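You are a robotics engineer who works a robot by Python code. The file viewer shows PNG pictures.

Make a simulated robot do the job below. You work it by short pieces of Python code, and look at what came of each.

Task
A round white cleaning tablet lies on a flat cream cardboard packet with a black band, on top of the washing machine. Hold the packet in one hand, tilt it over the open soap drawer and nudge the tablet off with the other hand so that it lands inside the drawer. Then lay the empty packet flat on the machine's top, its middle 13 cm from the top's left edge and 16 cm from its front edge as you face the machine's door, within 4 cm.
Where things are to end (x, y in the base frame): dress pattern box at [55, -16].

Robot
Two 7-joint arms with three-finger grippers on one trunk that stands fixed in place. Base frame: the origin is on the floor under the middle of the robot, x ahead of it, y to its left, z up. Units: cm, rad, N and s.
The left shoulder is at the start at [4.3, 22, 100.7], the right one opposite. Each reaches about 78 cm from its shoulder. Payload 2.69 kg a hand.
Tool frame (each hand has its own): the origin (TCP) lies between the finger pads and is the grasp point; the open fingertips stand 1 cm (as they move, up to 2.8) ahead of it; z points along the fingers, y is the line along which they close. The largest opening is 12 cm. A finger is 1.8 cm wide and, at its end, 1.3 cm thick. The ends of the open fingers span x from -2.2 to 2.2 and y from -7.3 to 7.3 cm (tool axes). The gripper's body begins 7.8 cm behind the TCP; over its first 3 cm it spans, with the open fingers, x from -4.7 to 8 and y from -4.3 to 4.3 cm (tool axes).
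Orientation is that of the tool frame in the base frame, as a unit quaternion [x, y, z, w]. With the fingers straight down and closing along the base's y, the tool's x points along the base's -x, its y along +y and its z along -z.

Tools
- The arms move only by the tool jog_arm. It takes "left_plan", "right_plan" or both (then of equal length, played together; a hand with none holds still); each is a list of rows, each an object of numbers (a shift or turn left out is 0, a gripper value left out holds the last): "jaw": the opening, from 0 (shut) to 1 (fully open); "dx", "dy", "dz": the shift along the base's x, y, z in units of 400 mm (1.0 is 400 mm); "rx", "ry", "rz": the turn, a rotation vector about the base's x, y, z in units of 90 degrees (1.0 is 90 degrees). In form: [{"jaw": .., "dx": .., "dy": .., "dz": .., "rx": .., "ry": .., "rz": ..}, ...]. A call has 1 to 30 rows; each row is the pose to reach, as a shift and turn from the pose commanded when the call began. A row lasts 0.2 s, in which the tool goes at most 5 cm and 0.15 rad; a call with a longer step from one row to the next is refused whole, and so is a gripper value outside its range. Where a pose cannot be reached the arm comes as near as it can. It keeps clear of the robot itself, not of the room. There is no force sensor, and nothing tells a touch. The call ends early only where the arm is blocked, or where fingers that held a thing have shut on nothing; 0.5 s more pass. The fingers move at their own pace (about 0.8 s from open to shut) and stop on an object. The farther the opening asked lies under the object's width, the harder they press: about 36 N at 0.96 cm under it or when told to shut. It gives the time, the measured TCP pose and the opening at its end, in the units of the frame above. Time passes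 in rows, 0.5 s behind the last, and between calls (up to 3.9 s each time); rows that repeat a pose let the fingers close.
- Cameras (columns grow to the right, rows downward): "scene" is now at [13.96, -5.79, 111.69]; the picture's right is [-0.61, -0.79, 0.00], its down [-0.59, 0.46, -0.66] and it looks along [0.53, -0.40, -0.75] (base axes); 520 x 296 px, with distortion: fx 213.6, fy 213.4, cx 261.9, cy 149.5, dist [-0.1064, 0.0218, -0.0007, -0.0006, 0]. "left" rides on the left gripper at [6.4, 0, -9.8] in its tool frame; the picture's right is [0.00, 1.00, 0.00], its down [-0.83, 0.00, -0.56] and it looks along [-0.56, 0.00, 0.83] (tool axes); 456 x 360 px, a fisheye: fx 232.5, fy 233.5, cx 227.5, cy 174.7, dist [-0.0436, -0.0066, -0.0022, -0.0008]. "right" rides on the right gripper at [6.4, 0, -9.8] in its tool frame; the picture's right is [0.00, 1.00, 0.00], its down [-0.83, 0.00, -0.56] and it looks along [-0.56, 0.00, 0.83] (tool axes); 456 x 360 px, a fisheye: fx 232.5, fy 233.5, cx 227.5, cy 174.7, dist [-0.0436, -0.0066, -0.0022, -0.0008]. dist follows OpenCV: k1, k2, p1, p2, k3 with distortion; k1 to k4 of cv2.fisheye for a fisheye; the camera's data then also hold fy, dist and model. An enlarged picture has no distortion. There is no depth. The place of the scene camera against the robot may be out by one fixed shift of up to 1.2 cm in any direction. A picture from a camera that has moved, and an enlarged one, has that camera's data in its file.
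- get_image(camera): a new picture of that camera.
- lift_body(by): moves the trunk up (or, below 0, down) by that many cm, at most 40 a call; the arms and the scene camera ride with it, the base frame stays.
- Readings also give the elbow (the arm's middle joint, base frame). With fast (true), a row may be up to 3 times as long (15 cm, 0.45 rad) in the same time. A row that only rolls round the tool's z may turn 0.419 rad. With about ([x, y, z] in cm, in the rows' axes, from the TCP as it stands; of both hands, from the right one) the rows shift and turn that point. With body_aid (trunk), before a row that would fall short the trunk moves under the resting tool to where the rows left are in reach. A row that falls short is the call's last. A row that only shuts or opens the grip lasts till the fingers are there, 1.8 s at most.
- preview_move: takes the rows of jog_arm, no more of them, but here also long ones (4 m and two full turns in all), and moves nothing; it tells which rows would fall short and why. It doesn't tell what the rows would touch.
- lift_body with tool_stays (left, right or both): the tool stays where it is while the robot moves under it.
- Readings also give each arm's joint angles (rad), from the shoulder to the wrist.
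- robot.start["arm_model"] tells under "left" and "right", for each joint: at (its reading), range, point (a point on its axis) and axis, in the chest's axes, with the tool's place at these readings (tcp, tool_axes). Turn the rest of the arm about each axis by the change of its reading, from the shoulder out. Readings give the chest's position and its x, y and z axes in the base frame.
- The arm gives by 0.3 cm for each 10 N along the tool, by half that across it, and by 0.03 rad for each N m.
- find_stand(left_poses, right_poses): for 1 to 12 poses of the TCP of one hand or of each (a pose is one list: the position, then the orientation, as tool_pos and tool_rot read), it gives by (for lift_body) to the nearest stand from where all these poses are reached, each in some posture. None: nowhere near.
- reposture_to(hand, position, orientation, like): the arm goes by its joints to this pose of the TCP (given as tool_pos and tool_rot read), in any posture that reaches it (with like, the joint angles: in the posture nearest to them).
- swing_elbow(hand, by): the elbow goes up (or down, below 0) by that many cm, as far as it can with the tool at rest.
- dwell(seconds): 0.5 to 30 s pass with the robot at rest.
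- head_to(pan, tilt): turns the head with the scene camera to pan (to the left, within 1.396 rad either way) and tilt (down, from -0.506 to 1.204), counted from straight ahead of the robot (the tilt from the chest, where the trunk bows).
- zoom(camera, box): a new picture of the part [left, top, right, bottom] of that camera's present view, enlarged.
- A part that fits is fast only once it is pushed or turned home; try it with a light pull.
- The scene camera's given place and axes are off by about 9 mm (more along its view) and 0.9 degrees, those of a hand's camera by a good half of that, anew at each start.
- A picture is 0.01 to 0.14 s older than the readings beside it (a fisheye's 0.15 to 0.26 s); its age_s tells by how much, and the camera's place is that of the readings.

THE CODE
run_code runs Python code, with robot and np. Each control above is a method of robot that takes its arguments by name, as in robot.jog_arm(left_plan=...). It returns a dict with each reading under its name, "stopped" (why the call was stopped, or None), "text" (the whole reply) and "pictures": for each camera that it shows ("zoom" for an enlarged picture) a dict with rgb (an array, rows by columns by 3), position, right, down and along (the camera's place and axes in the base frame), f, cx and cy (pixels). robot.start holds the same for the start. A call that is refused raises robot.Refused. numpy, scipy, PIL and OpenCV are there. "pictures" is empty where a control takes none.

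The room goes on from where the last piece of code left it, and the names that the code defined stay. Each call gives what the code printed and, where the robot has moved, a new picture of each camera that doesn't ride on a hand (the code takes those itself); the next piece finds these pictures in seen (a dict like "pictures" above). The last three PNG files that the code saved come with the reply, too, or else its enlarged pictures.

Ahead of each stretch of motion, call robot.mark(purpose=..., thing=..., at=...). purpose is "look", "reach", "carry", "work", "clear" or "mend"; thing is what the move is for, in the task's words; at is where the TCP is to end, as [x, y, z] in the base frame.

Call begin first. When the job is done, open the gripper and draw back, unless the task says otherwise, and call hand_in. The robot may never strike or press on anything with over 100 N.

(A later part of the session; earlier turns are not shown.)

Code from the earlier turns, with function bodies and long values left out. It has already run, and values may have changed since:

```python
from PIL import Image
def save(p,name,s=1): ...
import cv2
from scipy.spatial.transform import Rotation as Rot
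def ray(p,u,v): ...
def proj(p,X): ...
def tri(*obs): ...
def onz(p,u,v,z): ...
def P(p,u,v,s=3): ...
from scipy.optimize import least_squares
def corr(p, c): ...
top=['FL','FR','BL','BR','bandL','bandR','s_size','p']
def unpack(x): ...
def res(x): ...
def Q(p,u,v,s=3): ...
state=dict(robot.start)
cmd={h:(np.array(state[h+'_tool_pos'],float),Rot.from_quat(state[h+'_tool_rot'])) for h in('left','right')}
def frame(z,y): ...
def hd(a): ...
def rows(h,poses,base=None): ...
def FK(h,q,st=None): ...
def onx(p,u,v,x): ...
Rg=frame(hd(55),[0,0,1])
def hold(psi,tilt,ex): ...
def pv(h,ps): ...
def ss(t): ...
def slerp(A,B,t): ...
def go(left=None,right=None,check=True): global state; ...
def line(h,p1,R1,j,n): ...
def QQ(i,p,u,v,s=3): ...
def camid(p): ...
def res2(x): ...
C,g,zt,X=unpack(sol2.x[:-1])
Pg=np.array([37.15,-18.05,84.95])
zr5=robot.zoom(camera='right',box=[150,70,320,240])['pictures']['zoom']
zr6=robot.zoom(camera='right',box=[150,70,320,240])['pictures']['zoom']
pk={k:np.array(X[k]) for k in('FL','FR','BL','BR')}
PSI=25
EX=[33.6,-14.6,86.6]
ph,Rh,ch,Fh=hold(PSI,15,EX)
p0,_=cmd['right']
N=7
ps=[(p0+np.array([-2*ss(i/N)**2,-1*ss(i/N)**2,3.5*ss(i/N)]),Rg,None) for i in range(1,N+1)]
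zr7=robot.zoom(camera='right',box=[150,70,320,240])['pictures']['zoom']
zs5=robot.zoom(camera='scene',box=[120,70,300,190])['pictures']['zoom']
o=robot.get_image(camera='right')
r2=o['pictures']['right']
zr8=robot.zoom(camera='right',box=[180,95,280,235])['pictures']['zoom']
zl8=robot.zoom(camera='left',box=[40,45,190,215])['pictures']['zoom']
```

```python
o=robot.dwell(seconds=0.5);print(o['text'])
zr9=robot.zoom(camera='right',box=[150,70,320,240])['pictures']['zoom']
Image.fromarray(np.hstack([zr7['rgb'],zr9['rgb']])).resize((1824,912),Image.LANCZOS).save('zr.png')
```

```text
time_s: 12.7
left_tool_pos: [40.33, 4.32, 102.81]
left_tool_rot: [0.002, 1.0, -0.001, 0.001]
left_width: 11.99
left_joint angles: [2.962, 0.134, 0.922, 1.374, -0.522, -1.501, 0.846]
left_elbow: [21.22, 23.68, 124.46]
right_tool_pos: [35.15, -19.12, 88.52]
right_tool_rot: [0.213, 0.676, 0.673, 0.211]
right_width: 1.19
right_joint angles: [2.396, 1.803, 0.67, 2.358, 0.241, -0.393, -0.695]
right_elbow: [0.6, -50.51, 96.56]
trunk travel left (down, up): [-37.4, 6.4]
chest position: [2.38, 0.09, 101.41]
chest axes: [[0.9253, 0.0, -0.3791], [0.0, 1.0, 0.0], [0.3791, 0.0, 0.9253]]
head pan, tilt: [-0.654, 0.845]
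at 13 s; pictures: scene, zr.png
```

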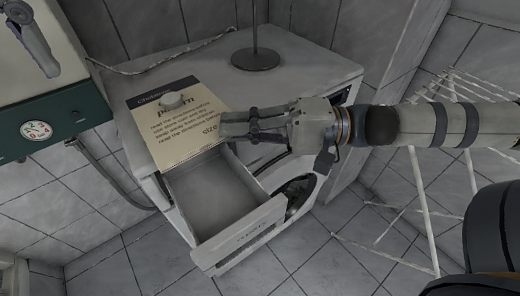

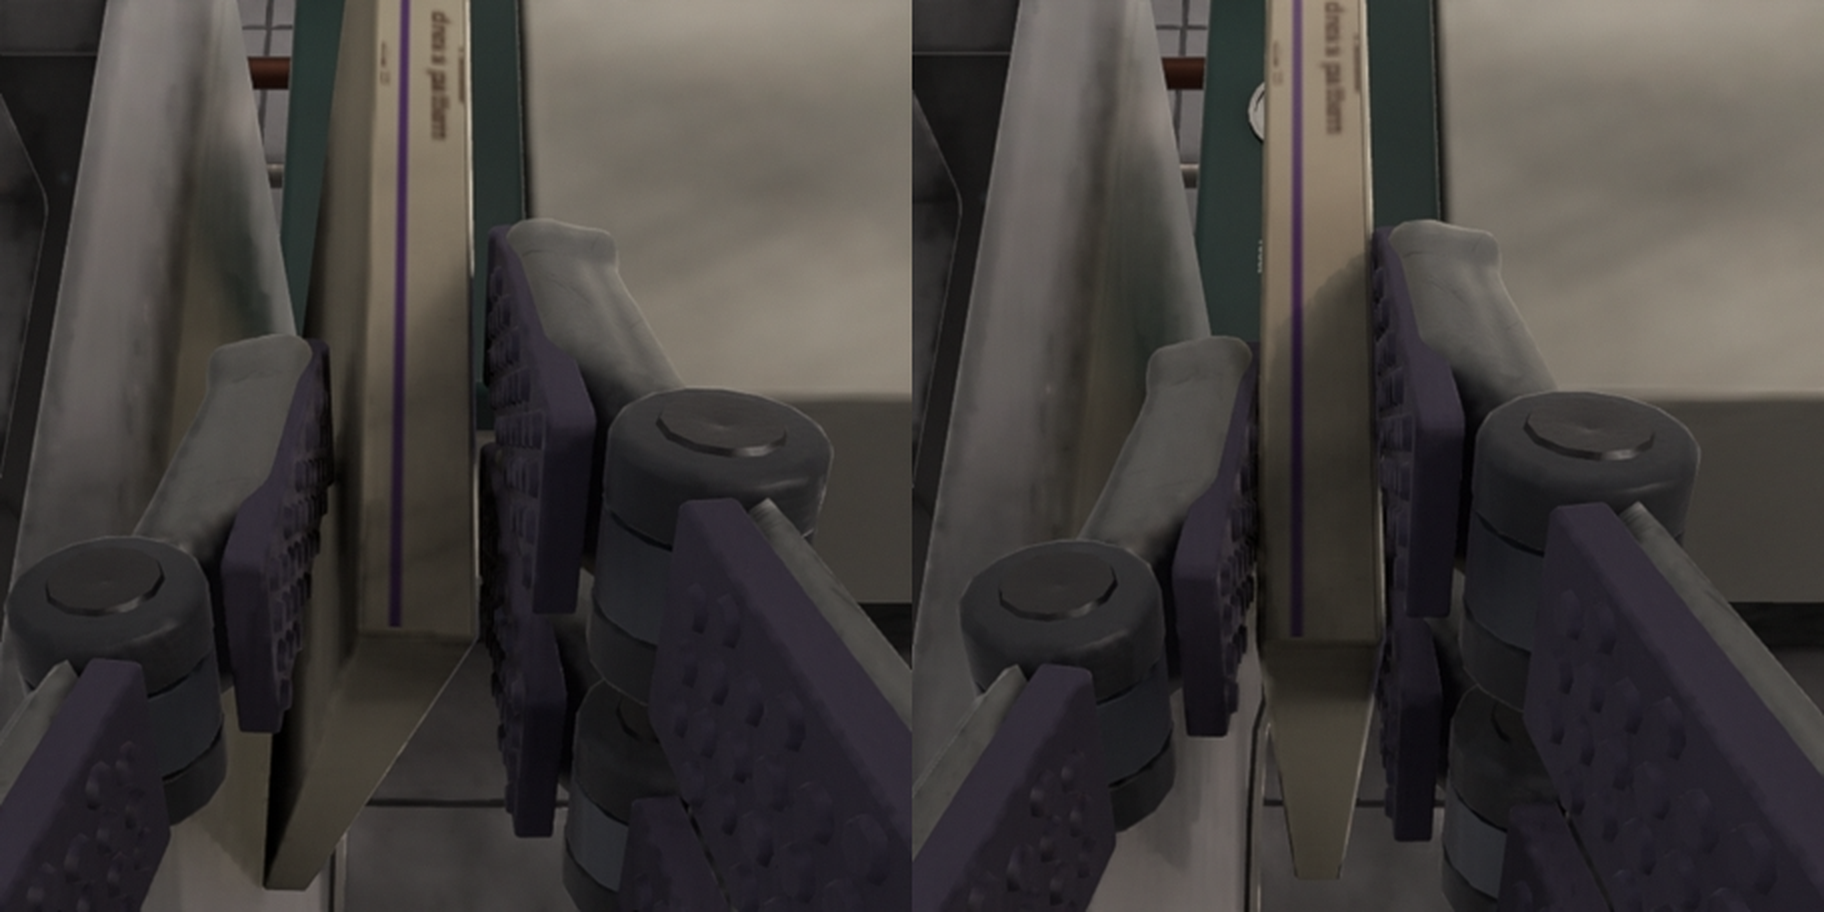

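```python
a1=robot.zoom(camera='scene',box=[110,60,290,180])['pictures']['zoom']
ims=[];ims2=[a1['rgb']]
for i in range(2):
    o=robot.dwell(seconds=0.5);print(o['time_s'],o['right_width'],o['right_tool_pos'])
    q=robot.zoom(camera='right',box=[150,70,320,240])['pictures']['zoom'];ims.append(q['rgb']);print(q['age_s'])
a2=robot.zoom(camera='scene',box=[110,60,290,180])['pictures']['zoom']
print(zr7['age_s'],zs5['age_s'],zl8['age_s'],zr9['age_s'],a1['age_s'])
Image.fromarray(np.hstack(ims)).resize((1824,912),Image.LANCZOS).save('zr.png')
save(a1,'a1.png',3);save(a2,'a2.png',3)
```

```text
13.2 1.19 [35.15, -19.12, 88.53]
0.185
13.7 1.19 [35.15, -19.12, 88.53]
0.193
0.203 0.045 0.186 0.211 0.019
at 14 s; pictures: scene, zr.png, a1.png, a2.png
```

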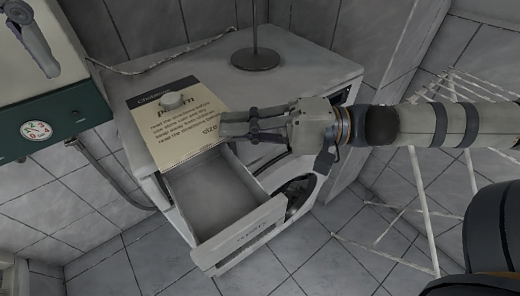

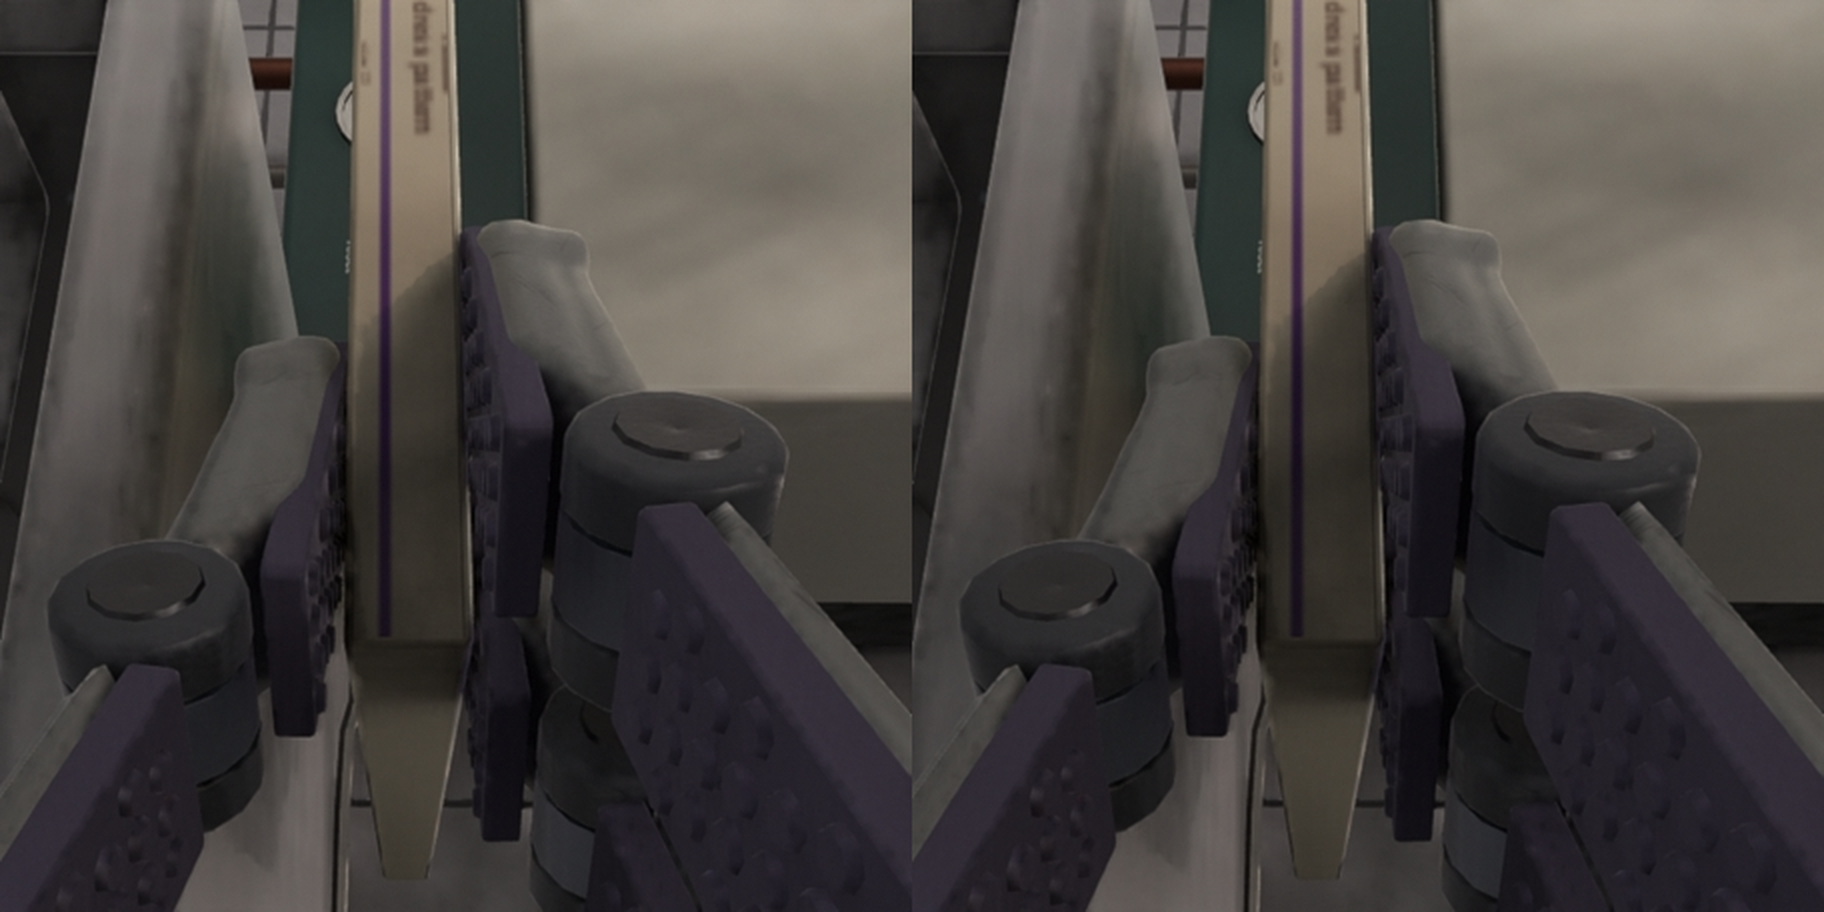

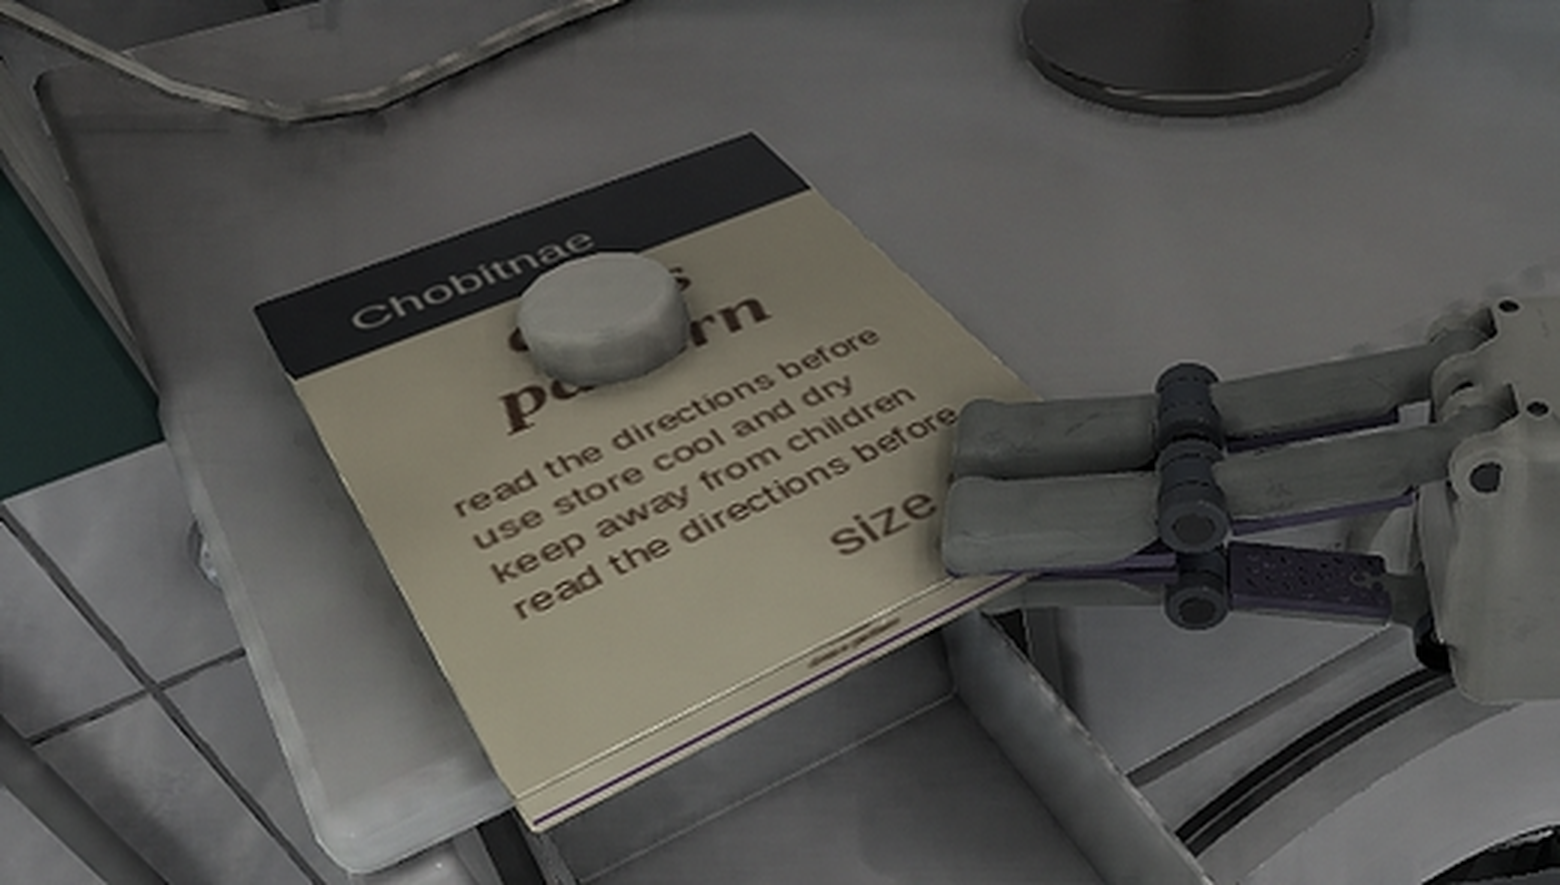

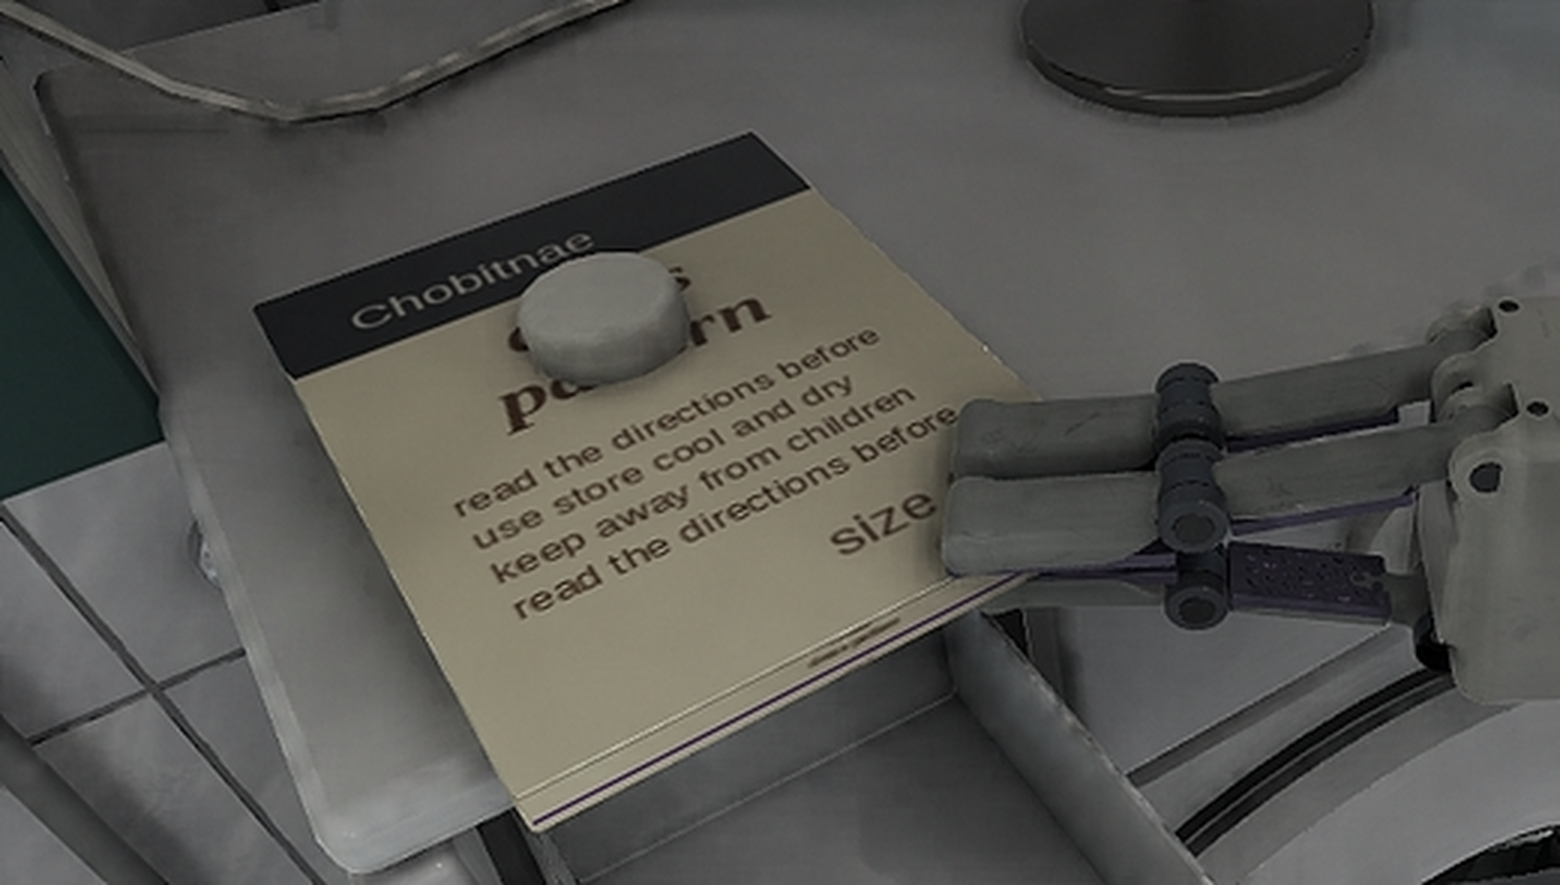

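```python
cen=np.mean([X[k] for k in('FL','FR','BL','BR')],0)
Rpk=Rot.from_euler('z',-1.63,degrees=True)
M={k:Rpk.inv().apply(X[k]-cen) for k in top+['FLb','FRb']};M['BRb']=M['BR']-[0,0,1.1];M['BLb']=M['BL']-[0,0,1.1]
M['tab']=Rpk.inv().apply(pk['tab']-cen);M['exit']=np.array([M['tab'][0],6.9,0])
print(M)
def fitpk(obs,t0,R0_):
    def f(x):
        R=Rot.from_rotvec(x[3:])*R0_
        return np.concatenate([proj(p,x[:3]+R.apply(M[k]))[0]-[u,v] for k,(p,u,v) in obs])
    s=least_squares(f,np.r_[t0,0,0,0]);R=Rot.from_rotvec(s.x[3:])*R0_
    print(s.x[:3],R.as_euler('xyz',degrees=True),'rms',np.sqrt(np.mean(s.fun**2)).round(2));return s.x[:3],R
fitpk([(k,QQ(0,zs5,*uv)) for k,uv in dict(BL=(203,271),BR=(690,92),bandL=(238,334),bandR=(747,139),FL=(436,722),p=(454,375),s_size=(767,467)).items()],cen,Rpk)
fitpk([(k,QQ(1,zl8,*uv)) for k,uv in dict(BL=(1188,1187),bandL=(1158,1097),bandR=(674,1082),FL=(979,492),p=(966,942),s_size=(622,608)).items()],cen,Rpk)
ob=[(k,QQ(0,a2,*uv)) for k,uv in dict(BL=(254,305),BR=(752,132),bandL=(294,380),bandR=(811,187),FL=(513,800),p=(517,429),s_size=(846,541)).items()]
fitpk(ob,cen,Rpk)
t1,R1=fitpk(ob+[(k,QQ(2,q,*uv,2)) for k,uv in dict(FR=(468,642),FRb=(349,642),BR=(431,878),BRb=(385,878)).items()],cen,Rpk)
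```

```text
{'FL': array([-9.88,  6.9 ,  0.  ]), 'FR': array([-9.88, -6.9 ,  0.  ]), 'BL': array([9.87, 6.91, 0.  ]), 'BR': array([ 9.89, -6.92,  0.  ]), 'bandL': array([5.96, 6.85, 0.  ]), 'bandR': array([ 5.93, -6.89,  0.  ]), 's_size': array([-7.56, -1.06,  0.  ]), 'p': array([0.65, 3.17, 0.  ]), 'FLb': array([-9.9 ,  6.94, -1.12]), 'FRb': array([-9.92, -6.91, -1.08]), 'BRb': array([ 9.89, -6.92, -1.1 ]), 'BLb': array([ 9.87,  6.91, -1.1 ]), 'tab': array([ 2.82, -0.03,  0.  ]), 'exit': array([2.82, 6.9 , 0.  ])}
[ 45.02 -13.57  87.95] [-1.6   4.93 -0.9 ] rms 0.47
[ 44.99 -13.6   87.25] [-0.08  9.77 -1.67] rms 0.35
[ 44.86 -13.45  88.69] [-1.19  1.11 -0.57] rms 0.36
[ 44.64 -13.37  88.82] [-0.97  1.02 -0.56] rms 0.94
at 14 s; pictures: none, as the robot has not moved
```

```python
pc,Rc=cmd['right'];tin=Rc.inv().apply(t1-pc);Rin=Rc.inv()*R1
def hand_for(F,ex):
    t=np.array(ex)-F.apply(M['exit']);R=F*Rin.inv();return t-R.apply(tin),R
def pkf(yaw,tilt): return Rot.from_euler('xyz',[-tilt,0,yaw],degrees=True)
EX=np.array([34.3,-15.4,86.6]);Fh=pkf(24,15.7)
ph,Rh=hand_for(Fh,EX);print(ph,'wrist',ph-22*Rh.as_matrix()[:,2],{k:EX+Fh.apply(M[k]-M['exit']) for k in('FLb','FRb','BLb','BRb','tab')})
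ex0=t1+R1.apply(M['exit']);print(ex0)
pm,Rm=hand_for(pkf(12,0),[39.5,-12.5,89.6]);print(pm,pm-22*Rm.as_matrix()[:,2])
a,dn,n=Fh.as_matrix().T
Rl=Rot.from_rotvec(-a*np.radians(7))*frame(-n,dn);zl_=Rl.as_matrix()[:,2]
tab=EX+Fh.apply(M['tab']-M['exit'])
l0=tab-dn*4.6+n*.4-2.5*zl_;l1=EX-dn*2+n*.4-2.5*zl_
lh=l0+n*3.2;print(lh,l0,l1)
pl,RL=cmd['left'];lm=pl+(lh-pl)*.4;lm[2]=101;RLm=slerp(RL,Rl,.45)
print(robot.preview_move(left_plan=rows('left',[(lm,RLm,0),(lh,Rl,0),(l0,Rl,0),(l1,Rl,0)]),right_plan=rows('right',[(pm,Rm,0)]+[(ph,Rh,0)]*3))['text'])
robot.mark(purpose='carry',thing='cream cardboard packet with the tablet',at=[float(v) for v in ph])
o=go(left=line('left',lm,RLm,0,10),right=line('right',pm,Rm,0,10))
q=robot.zoom(camera='right',box=[150,70,320,240])['pictures']['zoom'];save(q,'zr.png',2)
a3=robot.zoom(camera='scene',box=[120,80,320,220])['pictures']['zoom'];save(a3,'zs.png',3)
```

```text
[ 28.14 -31.68  89.41] wrist [ 23.93 -52.82  93.81] {'FLb': array([ 22.78, -20.82,  85.51]), 'FRb': array([ 28.18, -33.  ,  89.3 ]), 'BLb': array([ 40.85, -12.8 ,  85.54]), 'BRb': array([ 46.29, -24.95,  89.28]), 'tab': array([ 37.01, -21.5 ,  88.48])}
[47.53 -6.5  88.66]
[ 30.15 -27.43  88.96] [ 21.75 -47.76  88.43]
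[ 38.03 -23.77  95.5 ] [ 38.38 -24.56  92.42] [ 34.65 -16.18  89.83]
left hand would fall short: row 3 (row 3: the arm would meet the robot's body; short by 0.7 cm and 0.0 rad; another posture of the arm reaches the last pose; with body_aid the robot looks for a place from which the rows are in reach)
left pos [39.46, -6.93, 101.05] err [ 0.05 -0.01  0.05] rot err deg [0.12 0.17 0.26] w 0.0 elbow [24.43, 19.91, 121.59] [2.803, 0.023, 1.185, 1.319, -0.644, -1.353, 1.286]
right pos [30.31, -27.39, 89.02] err [0.16 0.04 0.06] rot err deg [-0.39  0.07 -0.14] w 1.19 elbow [-3.69, -50.02, 97.57] [2.152, 1.941, 0.995, 2.075, -0.042, -1.021, -0.384]
stopped None chest [2.39, 0.09, 101.35]
at 16 s; pictures: scene, zr.png, zs.png
```

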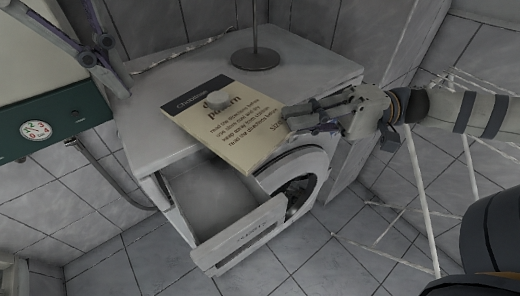

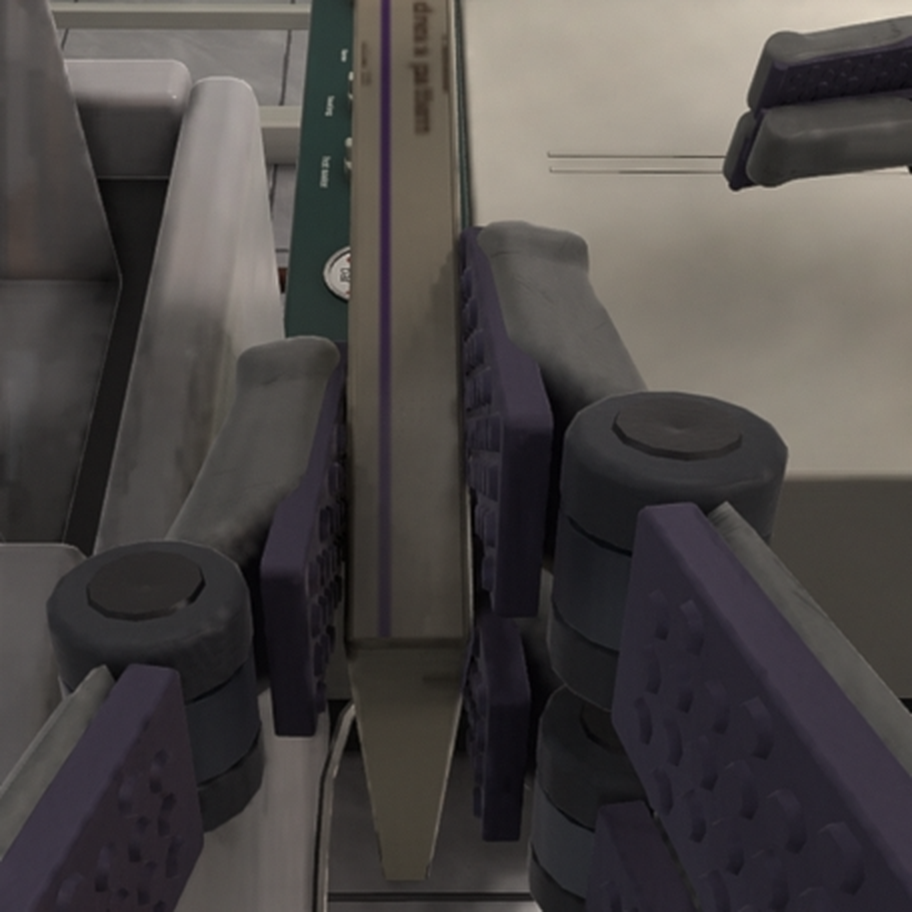

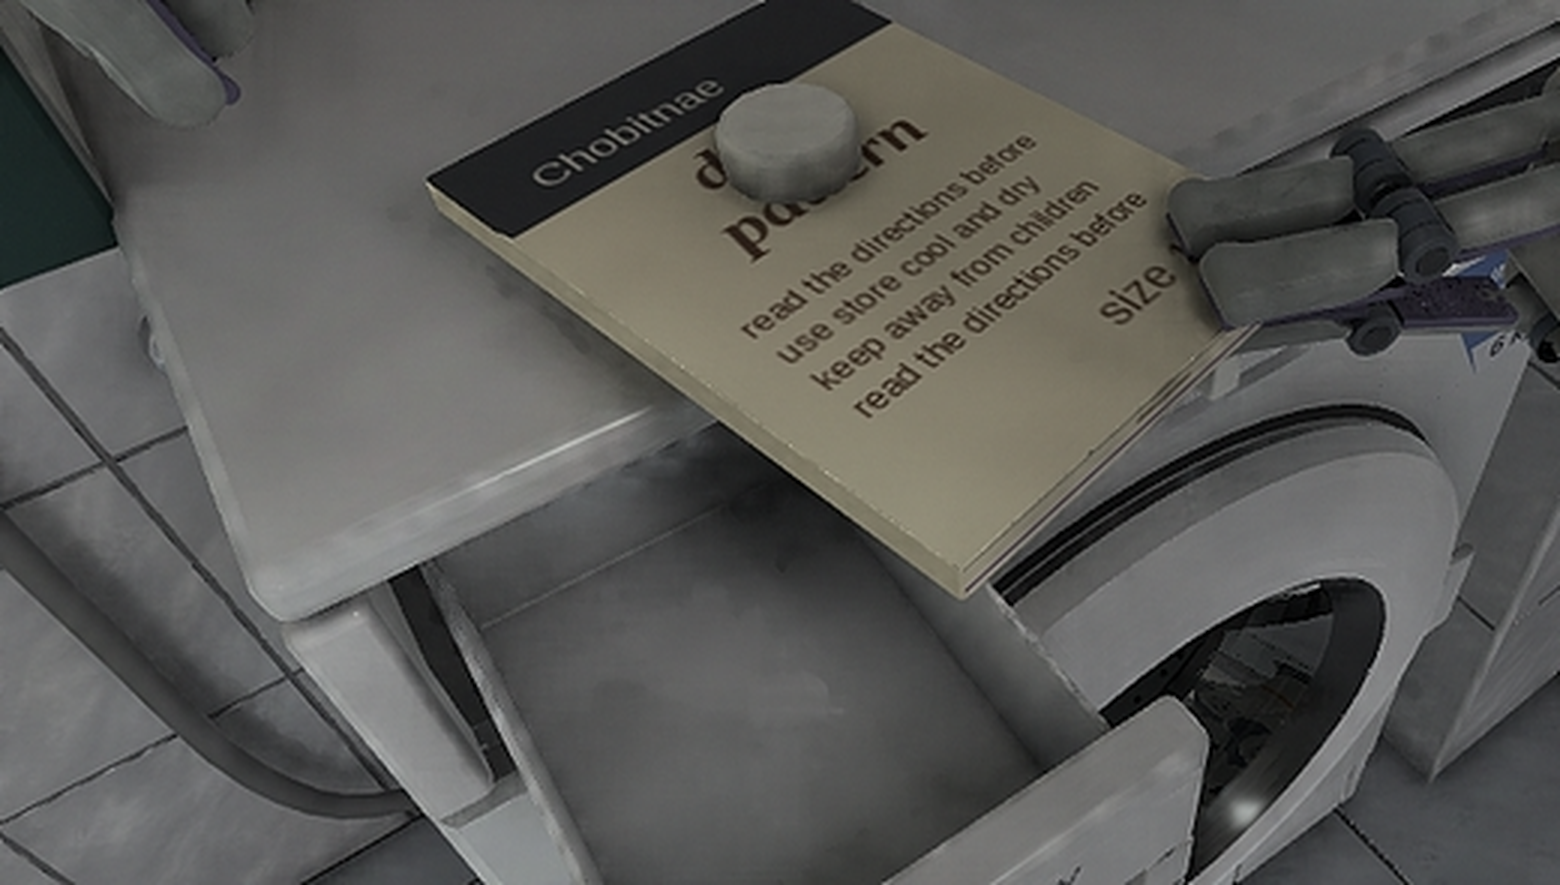

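```python
EX=np.array([34.3,-15.0,86.6]);ph,Rh=hand_for(Fh,EX);tab=EX+Fh.apply(M['tab']-M['exit'])
for lean in (7,10,13,16):
    Rl=Rot.from_rotvec(-a*np.radians(lean))*frame(-n,dn);zl_=Rl.as_matrix()[:,2]
    l0=tab-dn*4.6+n*.5-2.5*zl_;l1=EX-dn*2+n*.5-2.5*zl_;lh=l0+n*3
    print(lean,robot.preview_move(left_plan=rows('left',line('left',lh,Rl,0,14)+[(l0,Rl,0),(l1,Rl,0)]),right_plan=rows('right',line('right',ph,Rh,0,14)+[(ph,Rh,0)]*2))['text'])
```

```text
7 every row is in reach
10 every row is in reach
13 every row is in reach
16 every row is in reach
at 16 s; pictures: scene
```

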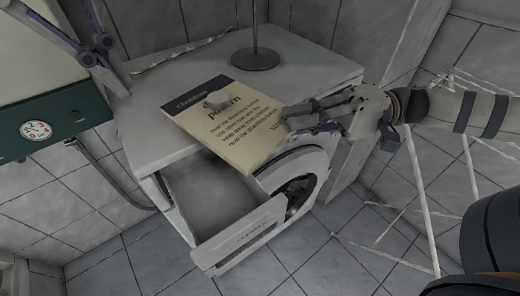

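```python
Rl=Rot.from_rotvec(-a*np.radians(10))*frame(-n,dn);zl_=Rl.as_matrix()[:,2]
l0=tab-dn*4.6+n*.5-2.5*zl_;l1=EX-dn*2+n*.5-2.5*zl_;lh=l0+n*3
N=16;e0=np.array([39.5,-12.5,89.6]);rp=[];lp=[];pl,RL=cmd['left']
for i in range(1,N+1):
    s=ss(i/10);u=ss(i/N)
    e=e0+(EX-e0)*s;e[2]=e0[2]+(EX[2]-e0[2])*u**1.8
    p,R=hand_for(pkf(12+12*s,15.7*u),e);rp.append((p,R,0))
    pp=pl+(lh-pl)*u;pp[2]=pl[2]+(lh[2]-pl[2])*u**2.5
    lp.append((pp,slerp(RL,Rl,u),0))
print(np.array([p-22*R.as_matrix()[:,2] for p,R,_ in rp])[::2])
robot.mark(purpose='work',thing='tilt the packet over the open soap drawer',at=[float(v) for v in ph])
o=go(left=lp,right=rp)
q=robot.zoom(camera='right',box=[190,60,400,270])['pictures']['zoom'];save(q,'zr.png',2)
a4=robot.zoom(camera='scene',box=[140,90,330,230])['pictures']['zoom'];save(a4,'zs.png',3)
ql=robot.zoom(camera='left',box=[140,20,400,280])['pictures']['zoom'];save(ql,'zl.png',2)
```

```text
[[ 21.81 -47.94  88.53]
 [ 22.25 -49.09  89.17]
 [ 22.94 -50.68  90.17]
 [ 23.66 -52.09  91.27]
 [ 24.11 -52.85  92.26]
 [ 24.09 -52.78  93.03]
 [ 24.   -52.58  93.53]
 [ 23.94 -52.44  93.78]]
left pos [38.01, -23.03, 95.45] err [0.02 0.26 0.1 ] rot err deg [-0.02  0.31  0.21] w 0.0 elbow [25.25, 10.82, 117.53] [2.669, -0.298, 1.251, 1.196, -0.812, -0.967, 1.758]
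right pos [28.33, -31.37, 89.39] err [ 0.19 -0.09 -0.02] rot err deg [0.27 0.27 0.15] w 1.19 elbow [-2.21, -50.35, 98.53] [2.15, 1.902, 1.203, 1.908, -0.288, -1.326, -0.274]
stopped None chest [2.41, 0.08, 101.36]
at 20 s; pictures: scene, zr.png, zs.png, zl.png
```

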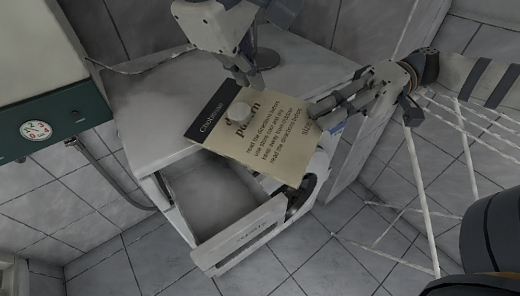

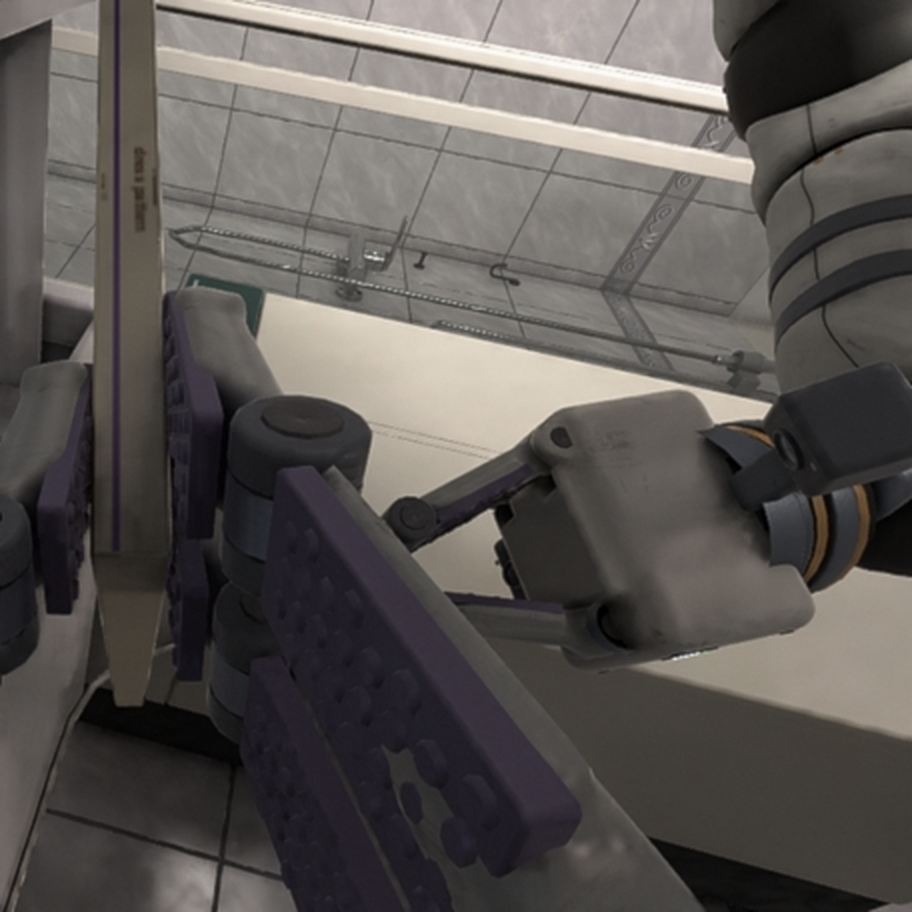

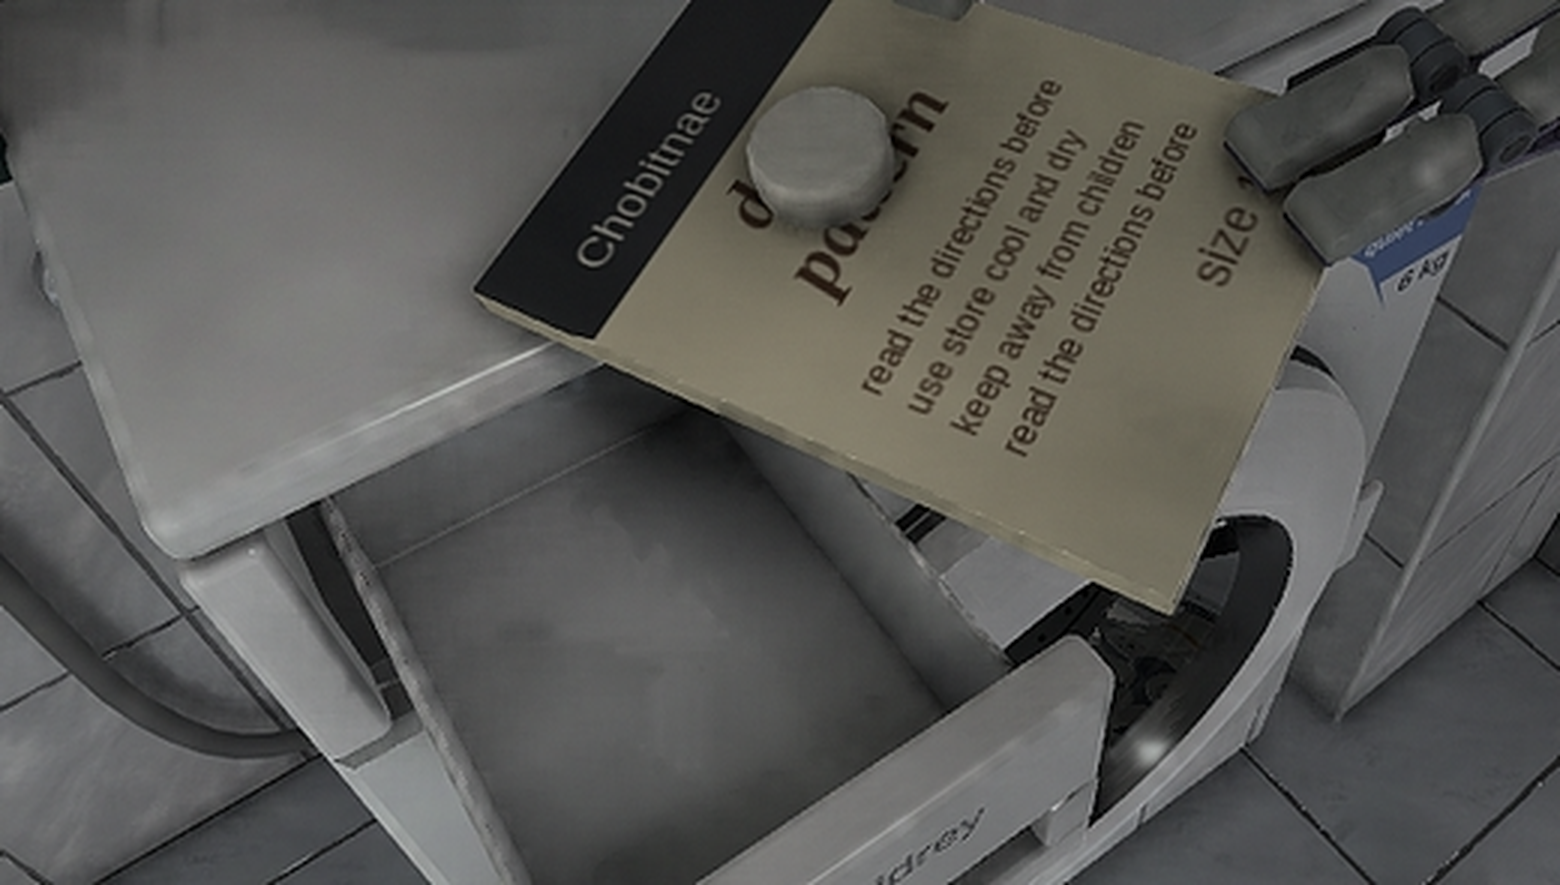

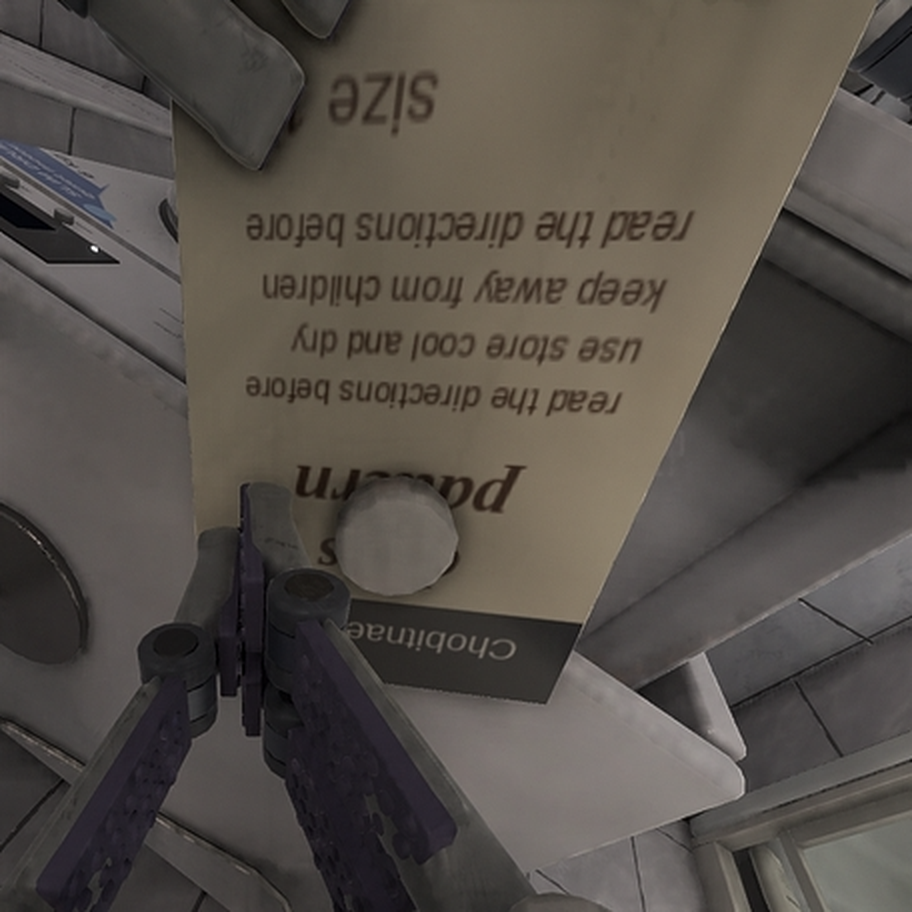

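```python
ob=[(k,QQ(0,a4,*uv)) for k,uv in dict(BL=(474,291),bandL=(595,340),FL=(1177,602),p=(835,293),s_size=(1213,275)).items()]
ol=[(k,QQ(1,ql,*uv,2)) for k,uv in dict(BL=(544,704),bandL=(582,623),p=(513,468),s_size=(424,96)).items()]
t2,R2=fitpk(ob+ol,tab,Fh)
tt=tri(QQ(0,a4,819,140),QQ(1,ql,397,545,2));print(tt,R2.inv().apply(tt[0]-t2),'planned',tab+n*1.35)
print('exit',t2+R2.apply(M['exit']))
PL=np.array(state['left_tool_pos']);RLm=Rot.from_quat(state['left_tool_rot'])
print('tips in packet frame',R2.inv().apply(PL+RLm.apply([[2.2,0,2.5],[-2.2,0,2.5],[2.2,1.3,2.5],[0,-1.3,2.5]])-t2))
print((proj(corr(ql,C[1]),PL+RLm.apply([[2.2,0,2.5],[2.2,0,2.3],[.9,-.6,2.5]]))+.5)*2)
a5=robot.zoom(camera='scene',box=[200,55,300,130])['pictures']['zoom']
im=np.array(Image.fromarray(a5['rgb']).resize((1560,885),Image.LANCZOS))
for uv in (proj(corr(a5,C[0]),PL+RLm.apply([[2.2,0,2.5],[2.2,1.3,2.5],[.4,1.3,2.5],[-.4,1.3,2.5],[-2.2,1.3,2.5]]))+.5)*3: cv2.circle(im,tuple(int(v) for v in uv),4,(255,0,0),-1)
Image.fromarray(im).save('zs.png')
```

```text
[ 34.82 -22.24  88.58] [-18.92  -1.69  24.48] rms 1.4
(array([ 37.42, -20.81,  89.64]), [0.04, 0.04]) [ 2.99 -0.11  0.99] planned [ 36.87 -20.76  89.78]
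exit [ 34.74 -15.1   86.43]
tips in packet frame [[ 0.5  -4.44  3.36]
 [ 4.89 -4.41  3.2 ]
 [ 0.48 -3.15  3.2 ]
 [ 2.71 -5.72  3.43]]
[[253.72 490.91]
 [253.72 493.99]
 [231.55 535.8 ]]
at 20 s; pictures: zs.png
```

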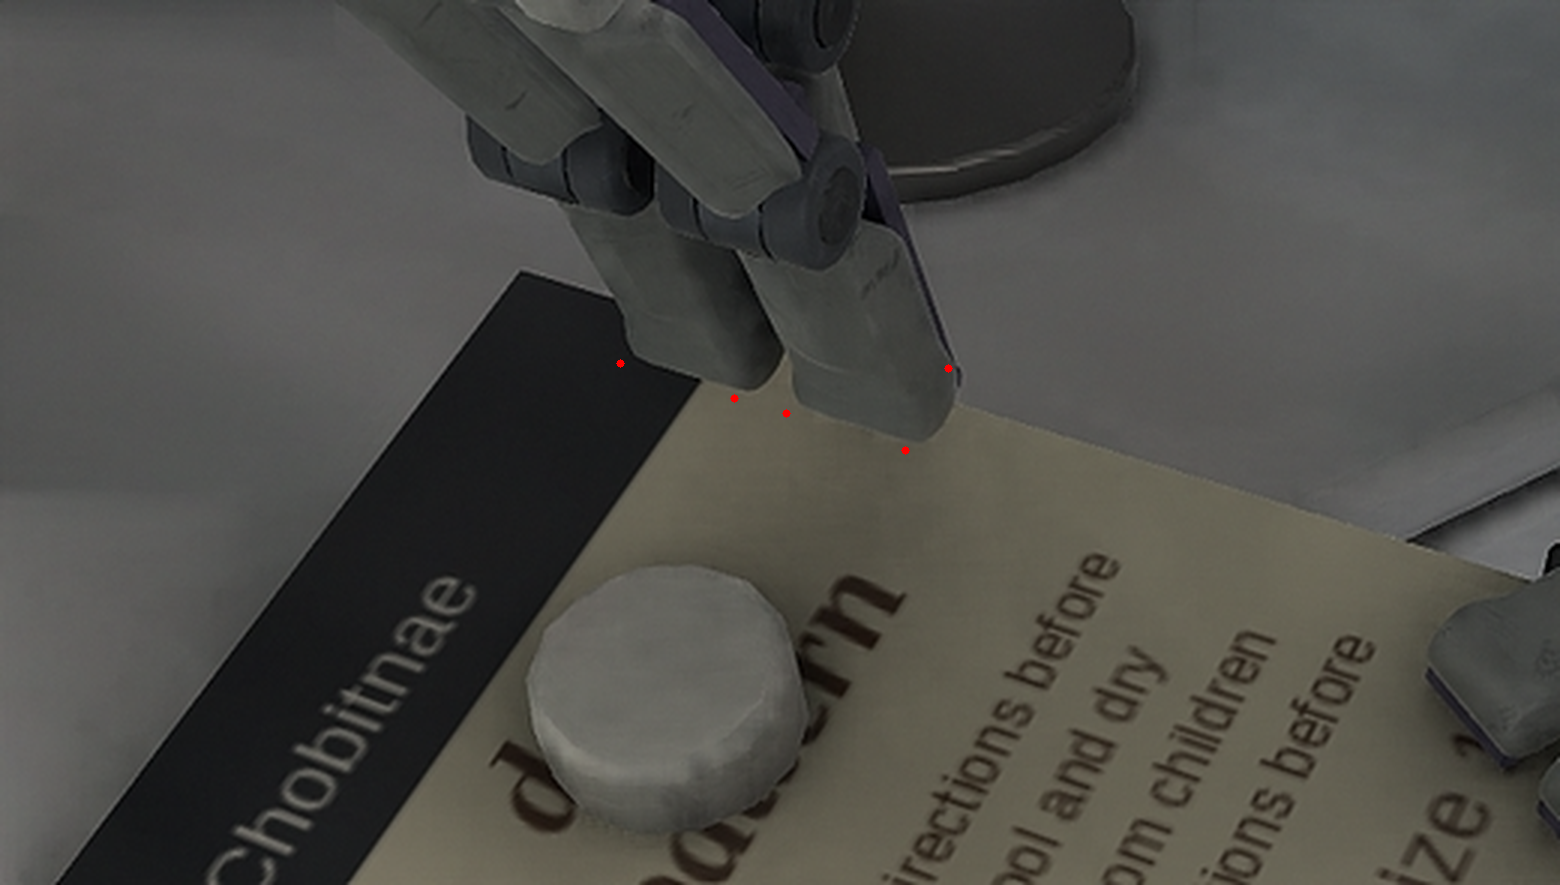

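```python
ob2=[(k,QQ(0,a5,*uv)) for k,uv in dict(BR=(519,270)).items()]
fitpk(ob+ob2,tab,Fh)
t2,R2=fitpk(ob+ob2+ol+[(k,QQ(2,q,*uv,2)) for k,uv in dict(FR=(166,553),FRb=(94,553),BR=(143,706),BRb=(115,706)).items()],tab,Fh)
PR=np.array(state['right_tool_pos']);RR=Rot.from_quat(state['right_tool_rot'])
Rm0=Rot.from_quat([0.213,0.676,0.673,0.211]);D=RR*Rm0.inv()
tk=PR+D.apply(t1-[35.15,-19.12,88.53]);Rk=D*R1;print('kin',tk,Rk.as_euler('xyz',degrees=True))
for t_,R_ in((t2,R2),(tk,Rk)):
    print('tab',R_.inv().apply(tt[0]-t_),'exit',t_+R_.apply(M['exit']))
    for L in (l0,l1): print(R_.inv().apply(L+Rl.apply([[2.2,1.3,2.5],[-2.2,1.3,2.5]])-t_))
```

```text
[ 34.68 -22.06  88.56] [-15.27   0.18  24.07] rms 0.92
[ 34.78 -22.16  88.39] [-15.98  -0.21  23.65] rms 1.99
kin [ 34.58 -22.25  88.42] [-15.16  -0.11  24.11]
tab [ 2.96 -0.17  1.24] exit [ 34.71 -14.95  86.5 ]
[[ 0.3  -3.29  0.37]
 [ 4.7  -3.25  0.36]]
[[0.23 6.25 0.41]
 [4.63 6.28 0.4 ]]
tab [ 3.18 -0.17  1.21] exit [ 34.44 -15.01  86.62]
[[ 0.49 -3.28  0.37]
 [ 4.89 -3.28  0.36]]
[[0.5  6.26 0.28]
 [4.9  6.25 0.27]]
at 20 s; pictures: none, as the robot has not moved
```

```python
A0=l0+a*.3+n*.1+dn*.3;A1=l1+a*.1+n*.13
robot.mark(purpose='work',thing='nudge the white cleaning tablet into the soap drawer',at=[float(v) for v in A1])
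pl,_=cmd['left'];lp=[]
for i in range(1,21):
    lp.append((pl+(A0-pl)*ss(i/6)+(A1-A0)*ss((i-4)/16),Rl,0))
o=go(left=lp)
a6=robot.zoom(camera='scene',box=[130,90,340,260])['pictures']['zoom'];save(a6,'zs.png',3)
ql=robot.get_image(camera='left')['pictures']['left'];save(ql,'zl.png',3)
```

```text
left pos [34.73, -15.45, 90.09] err [0.07 0.12 0.09] rot err deg [-0.13  0.26  0.1 ] w 0.0 elbow [25.04, 17.44, 120.37] [2.772, -0.075, 1.121, 1.749, -0.918, -0.651, 1.948]
stopped None chest [2.38, 0.09, 101.41]
at 25 s; pictures: scene, zs.png, zl.png
```

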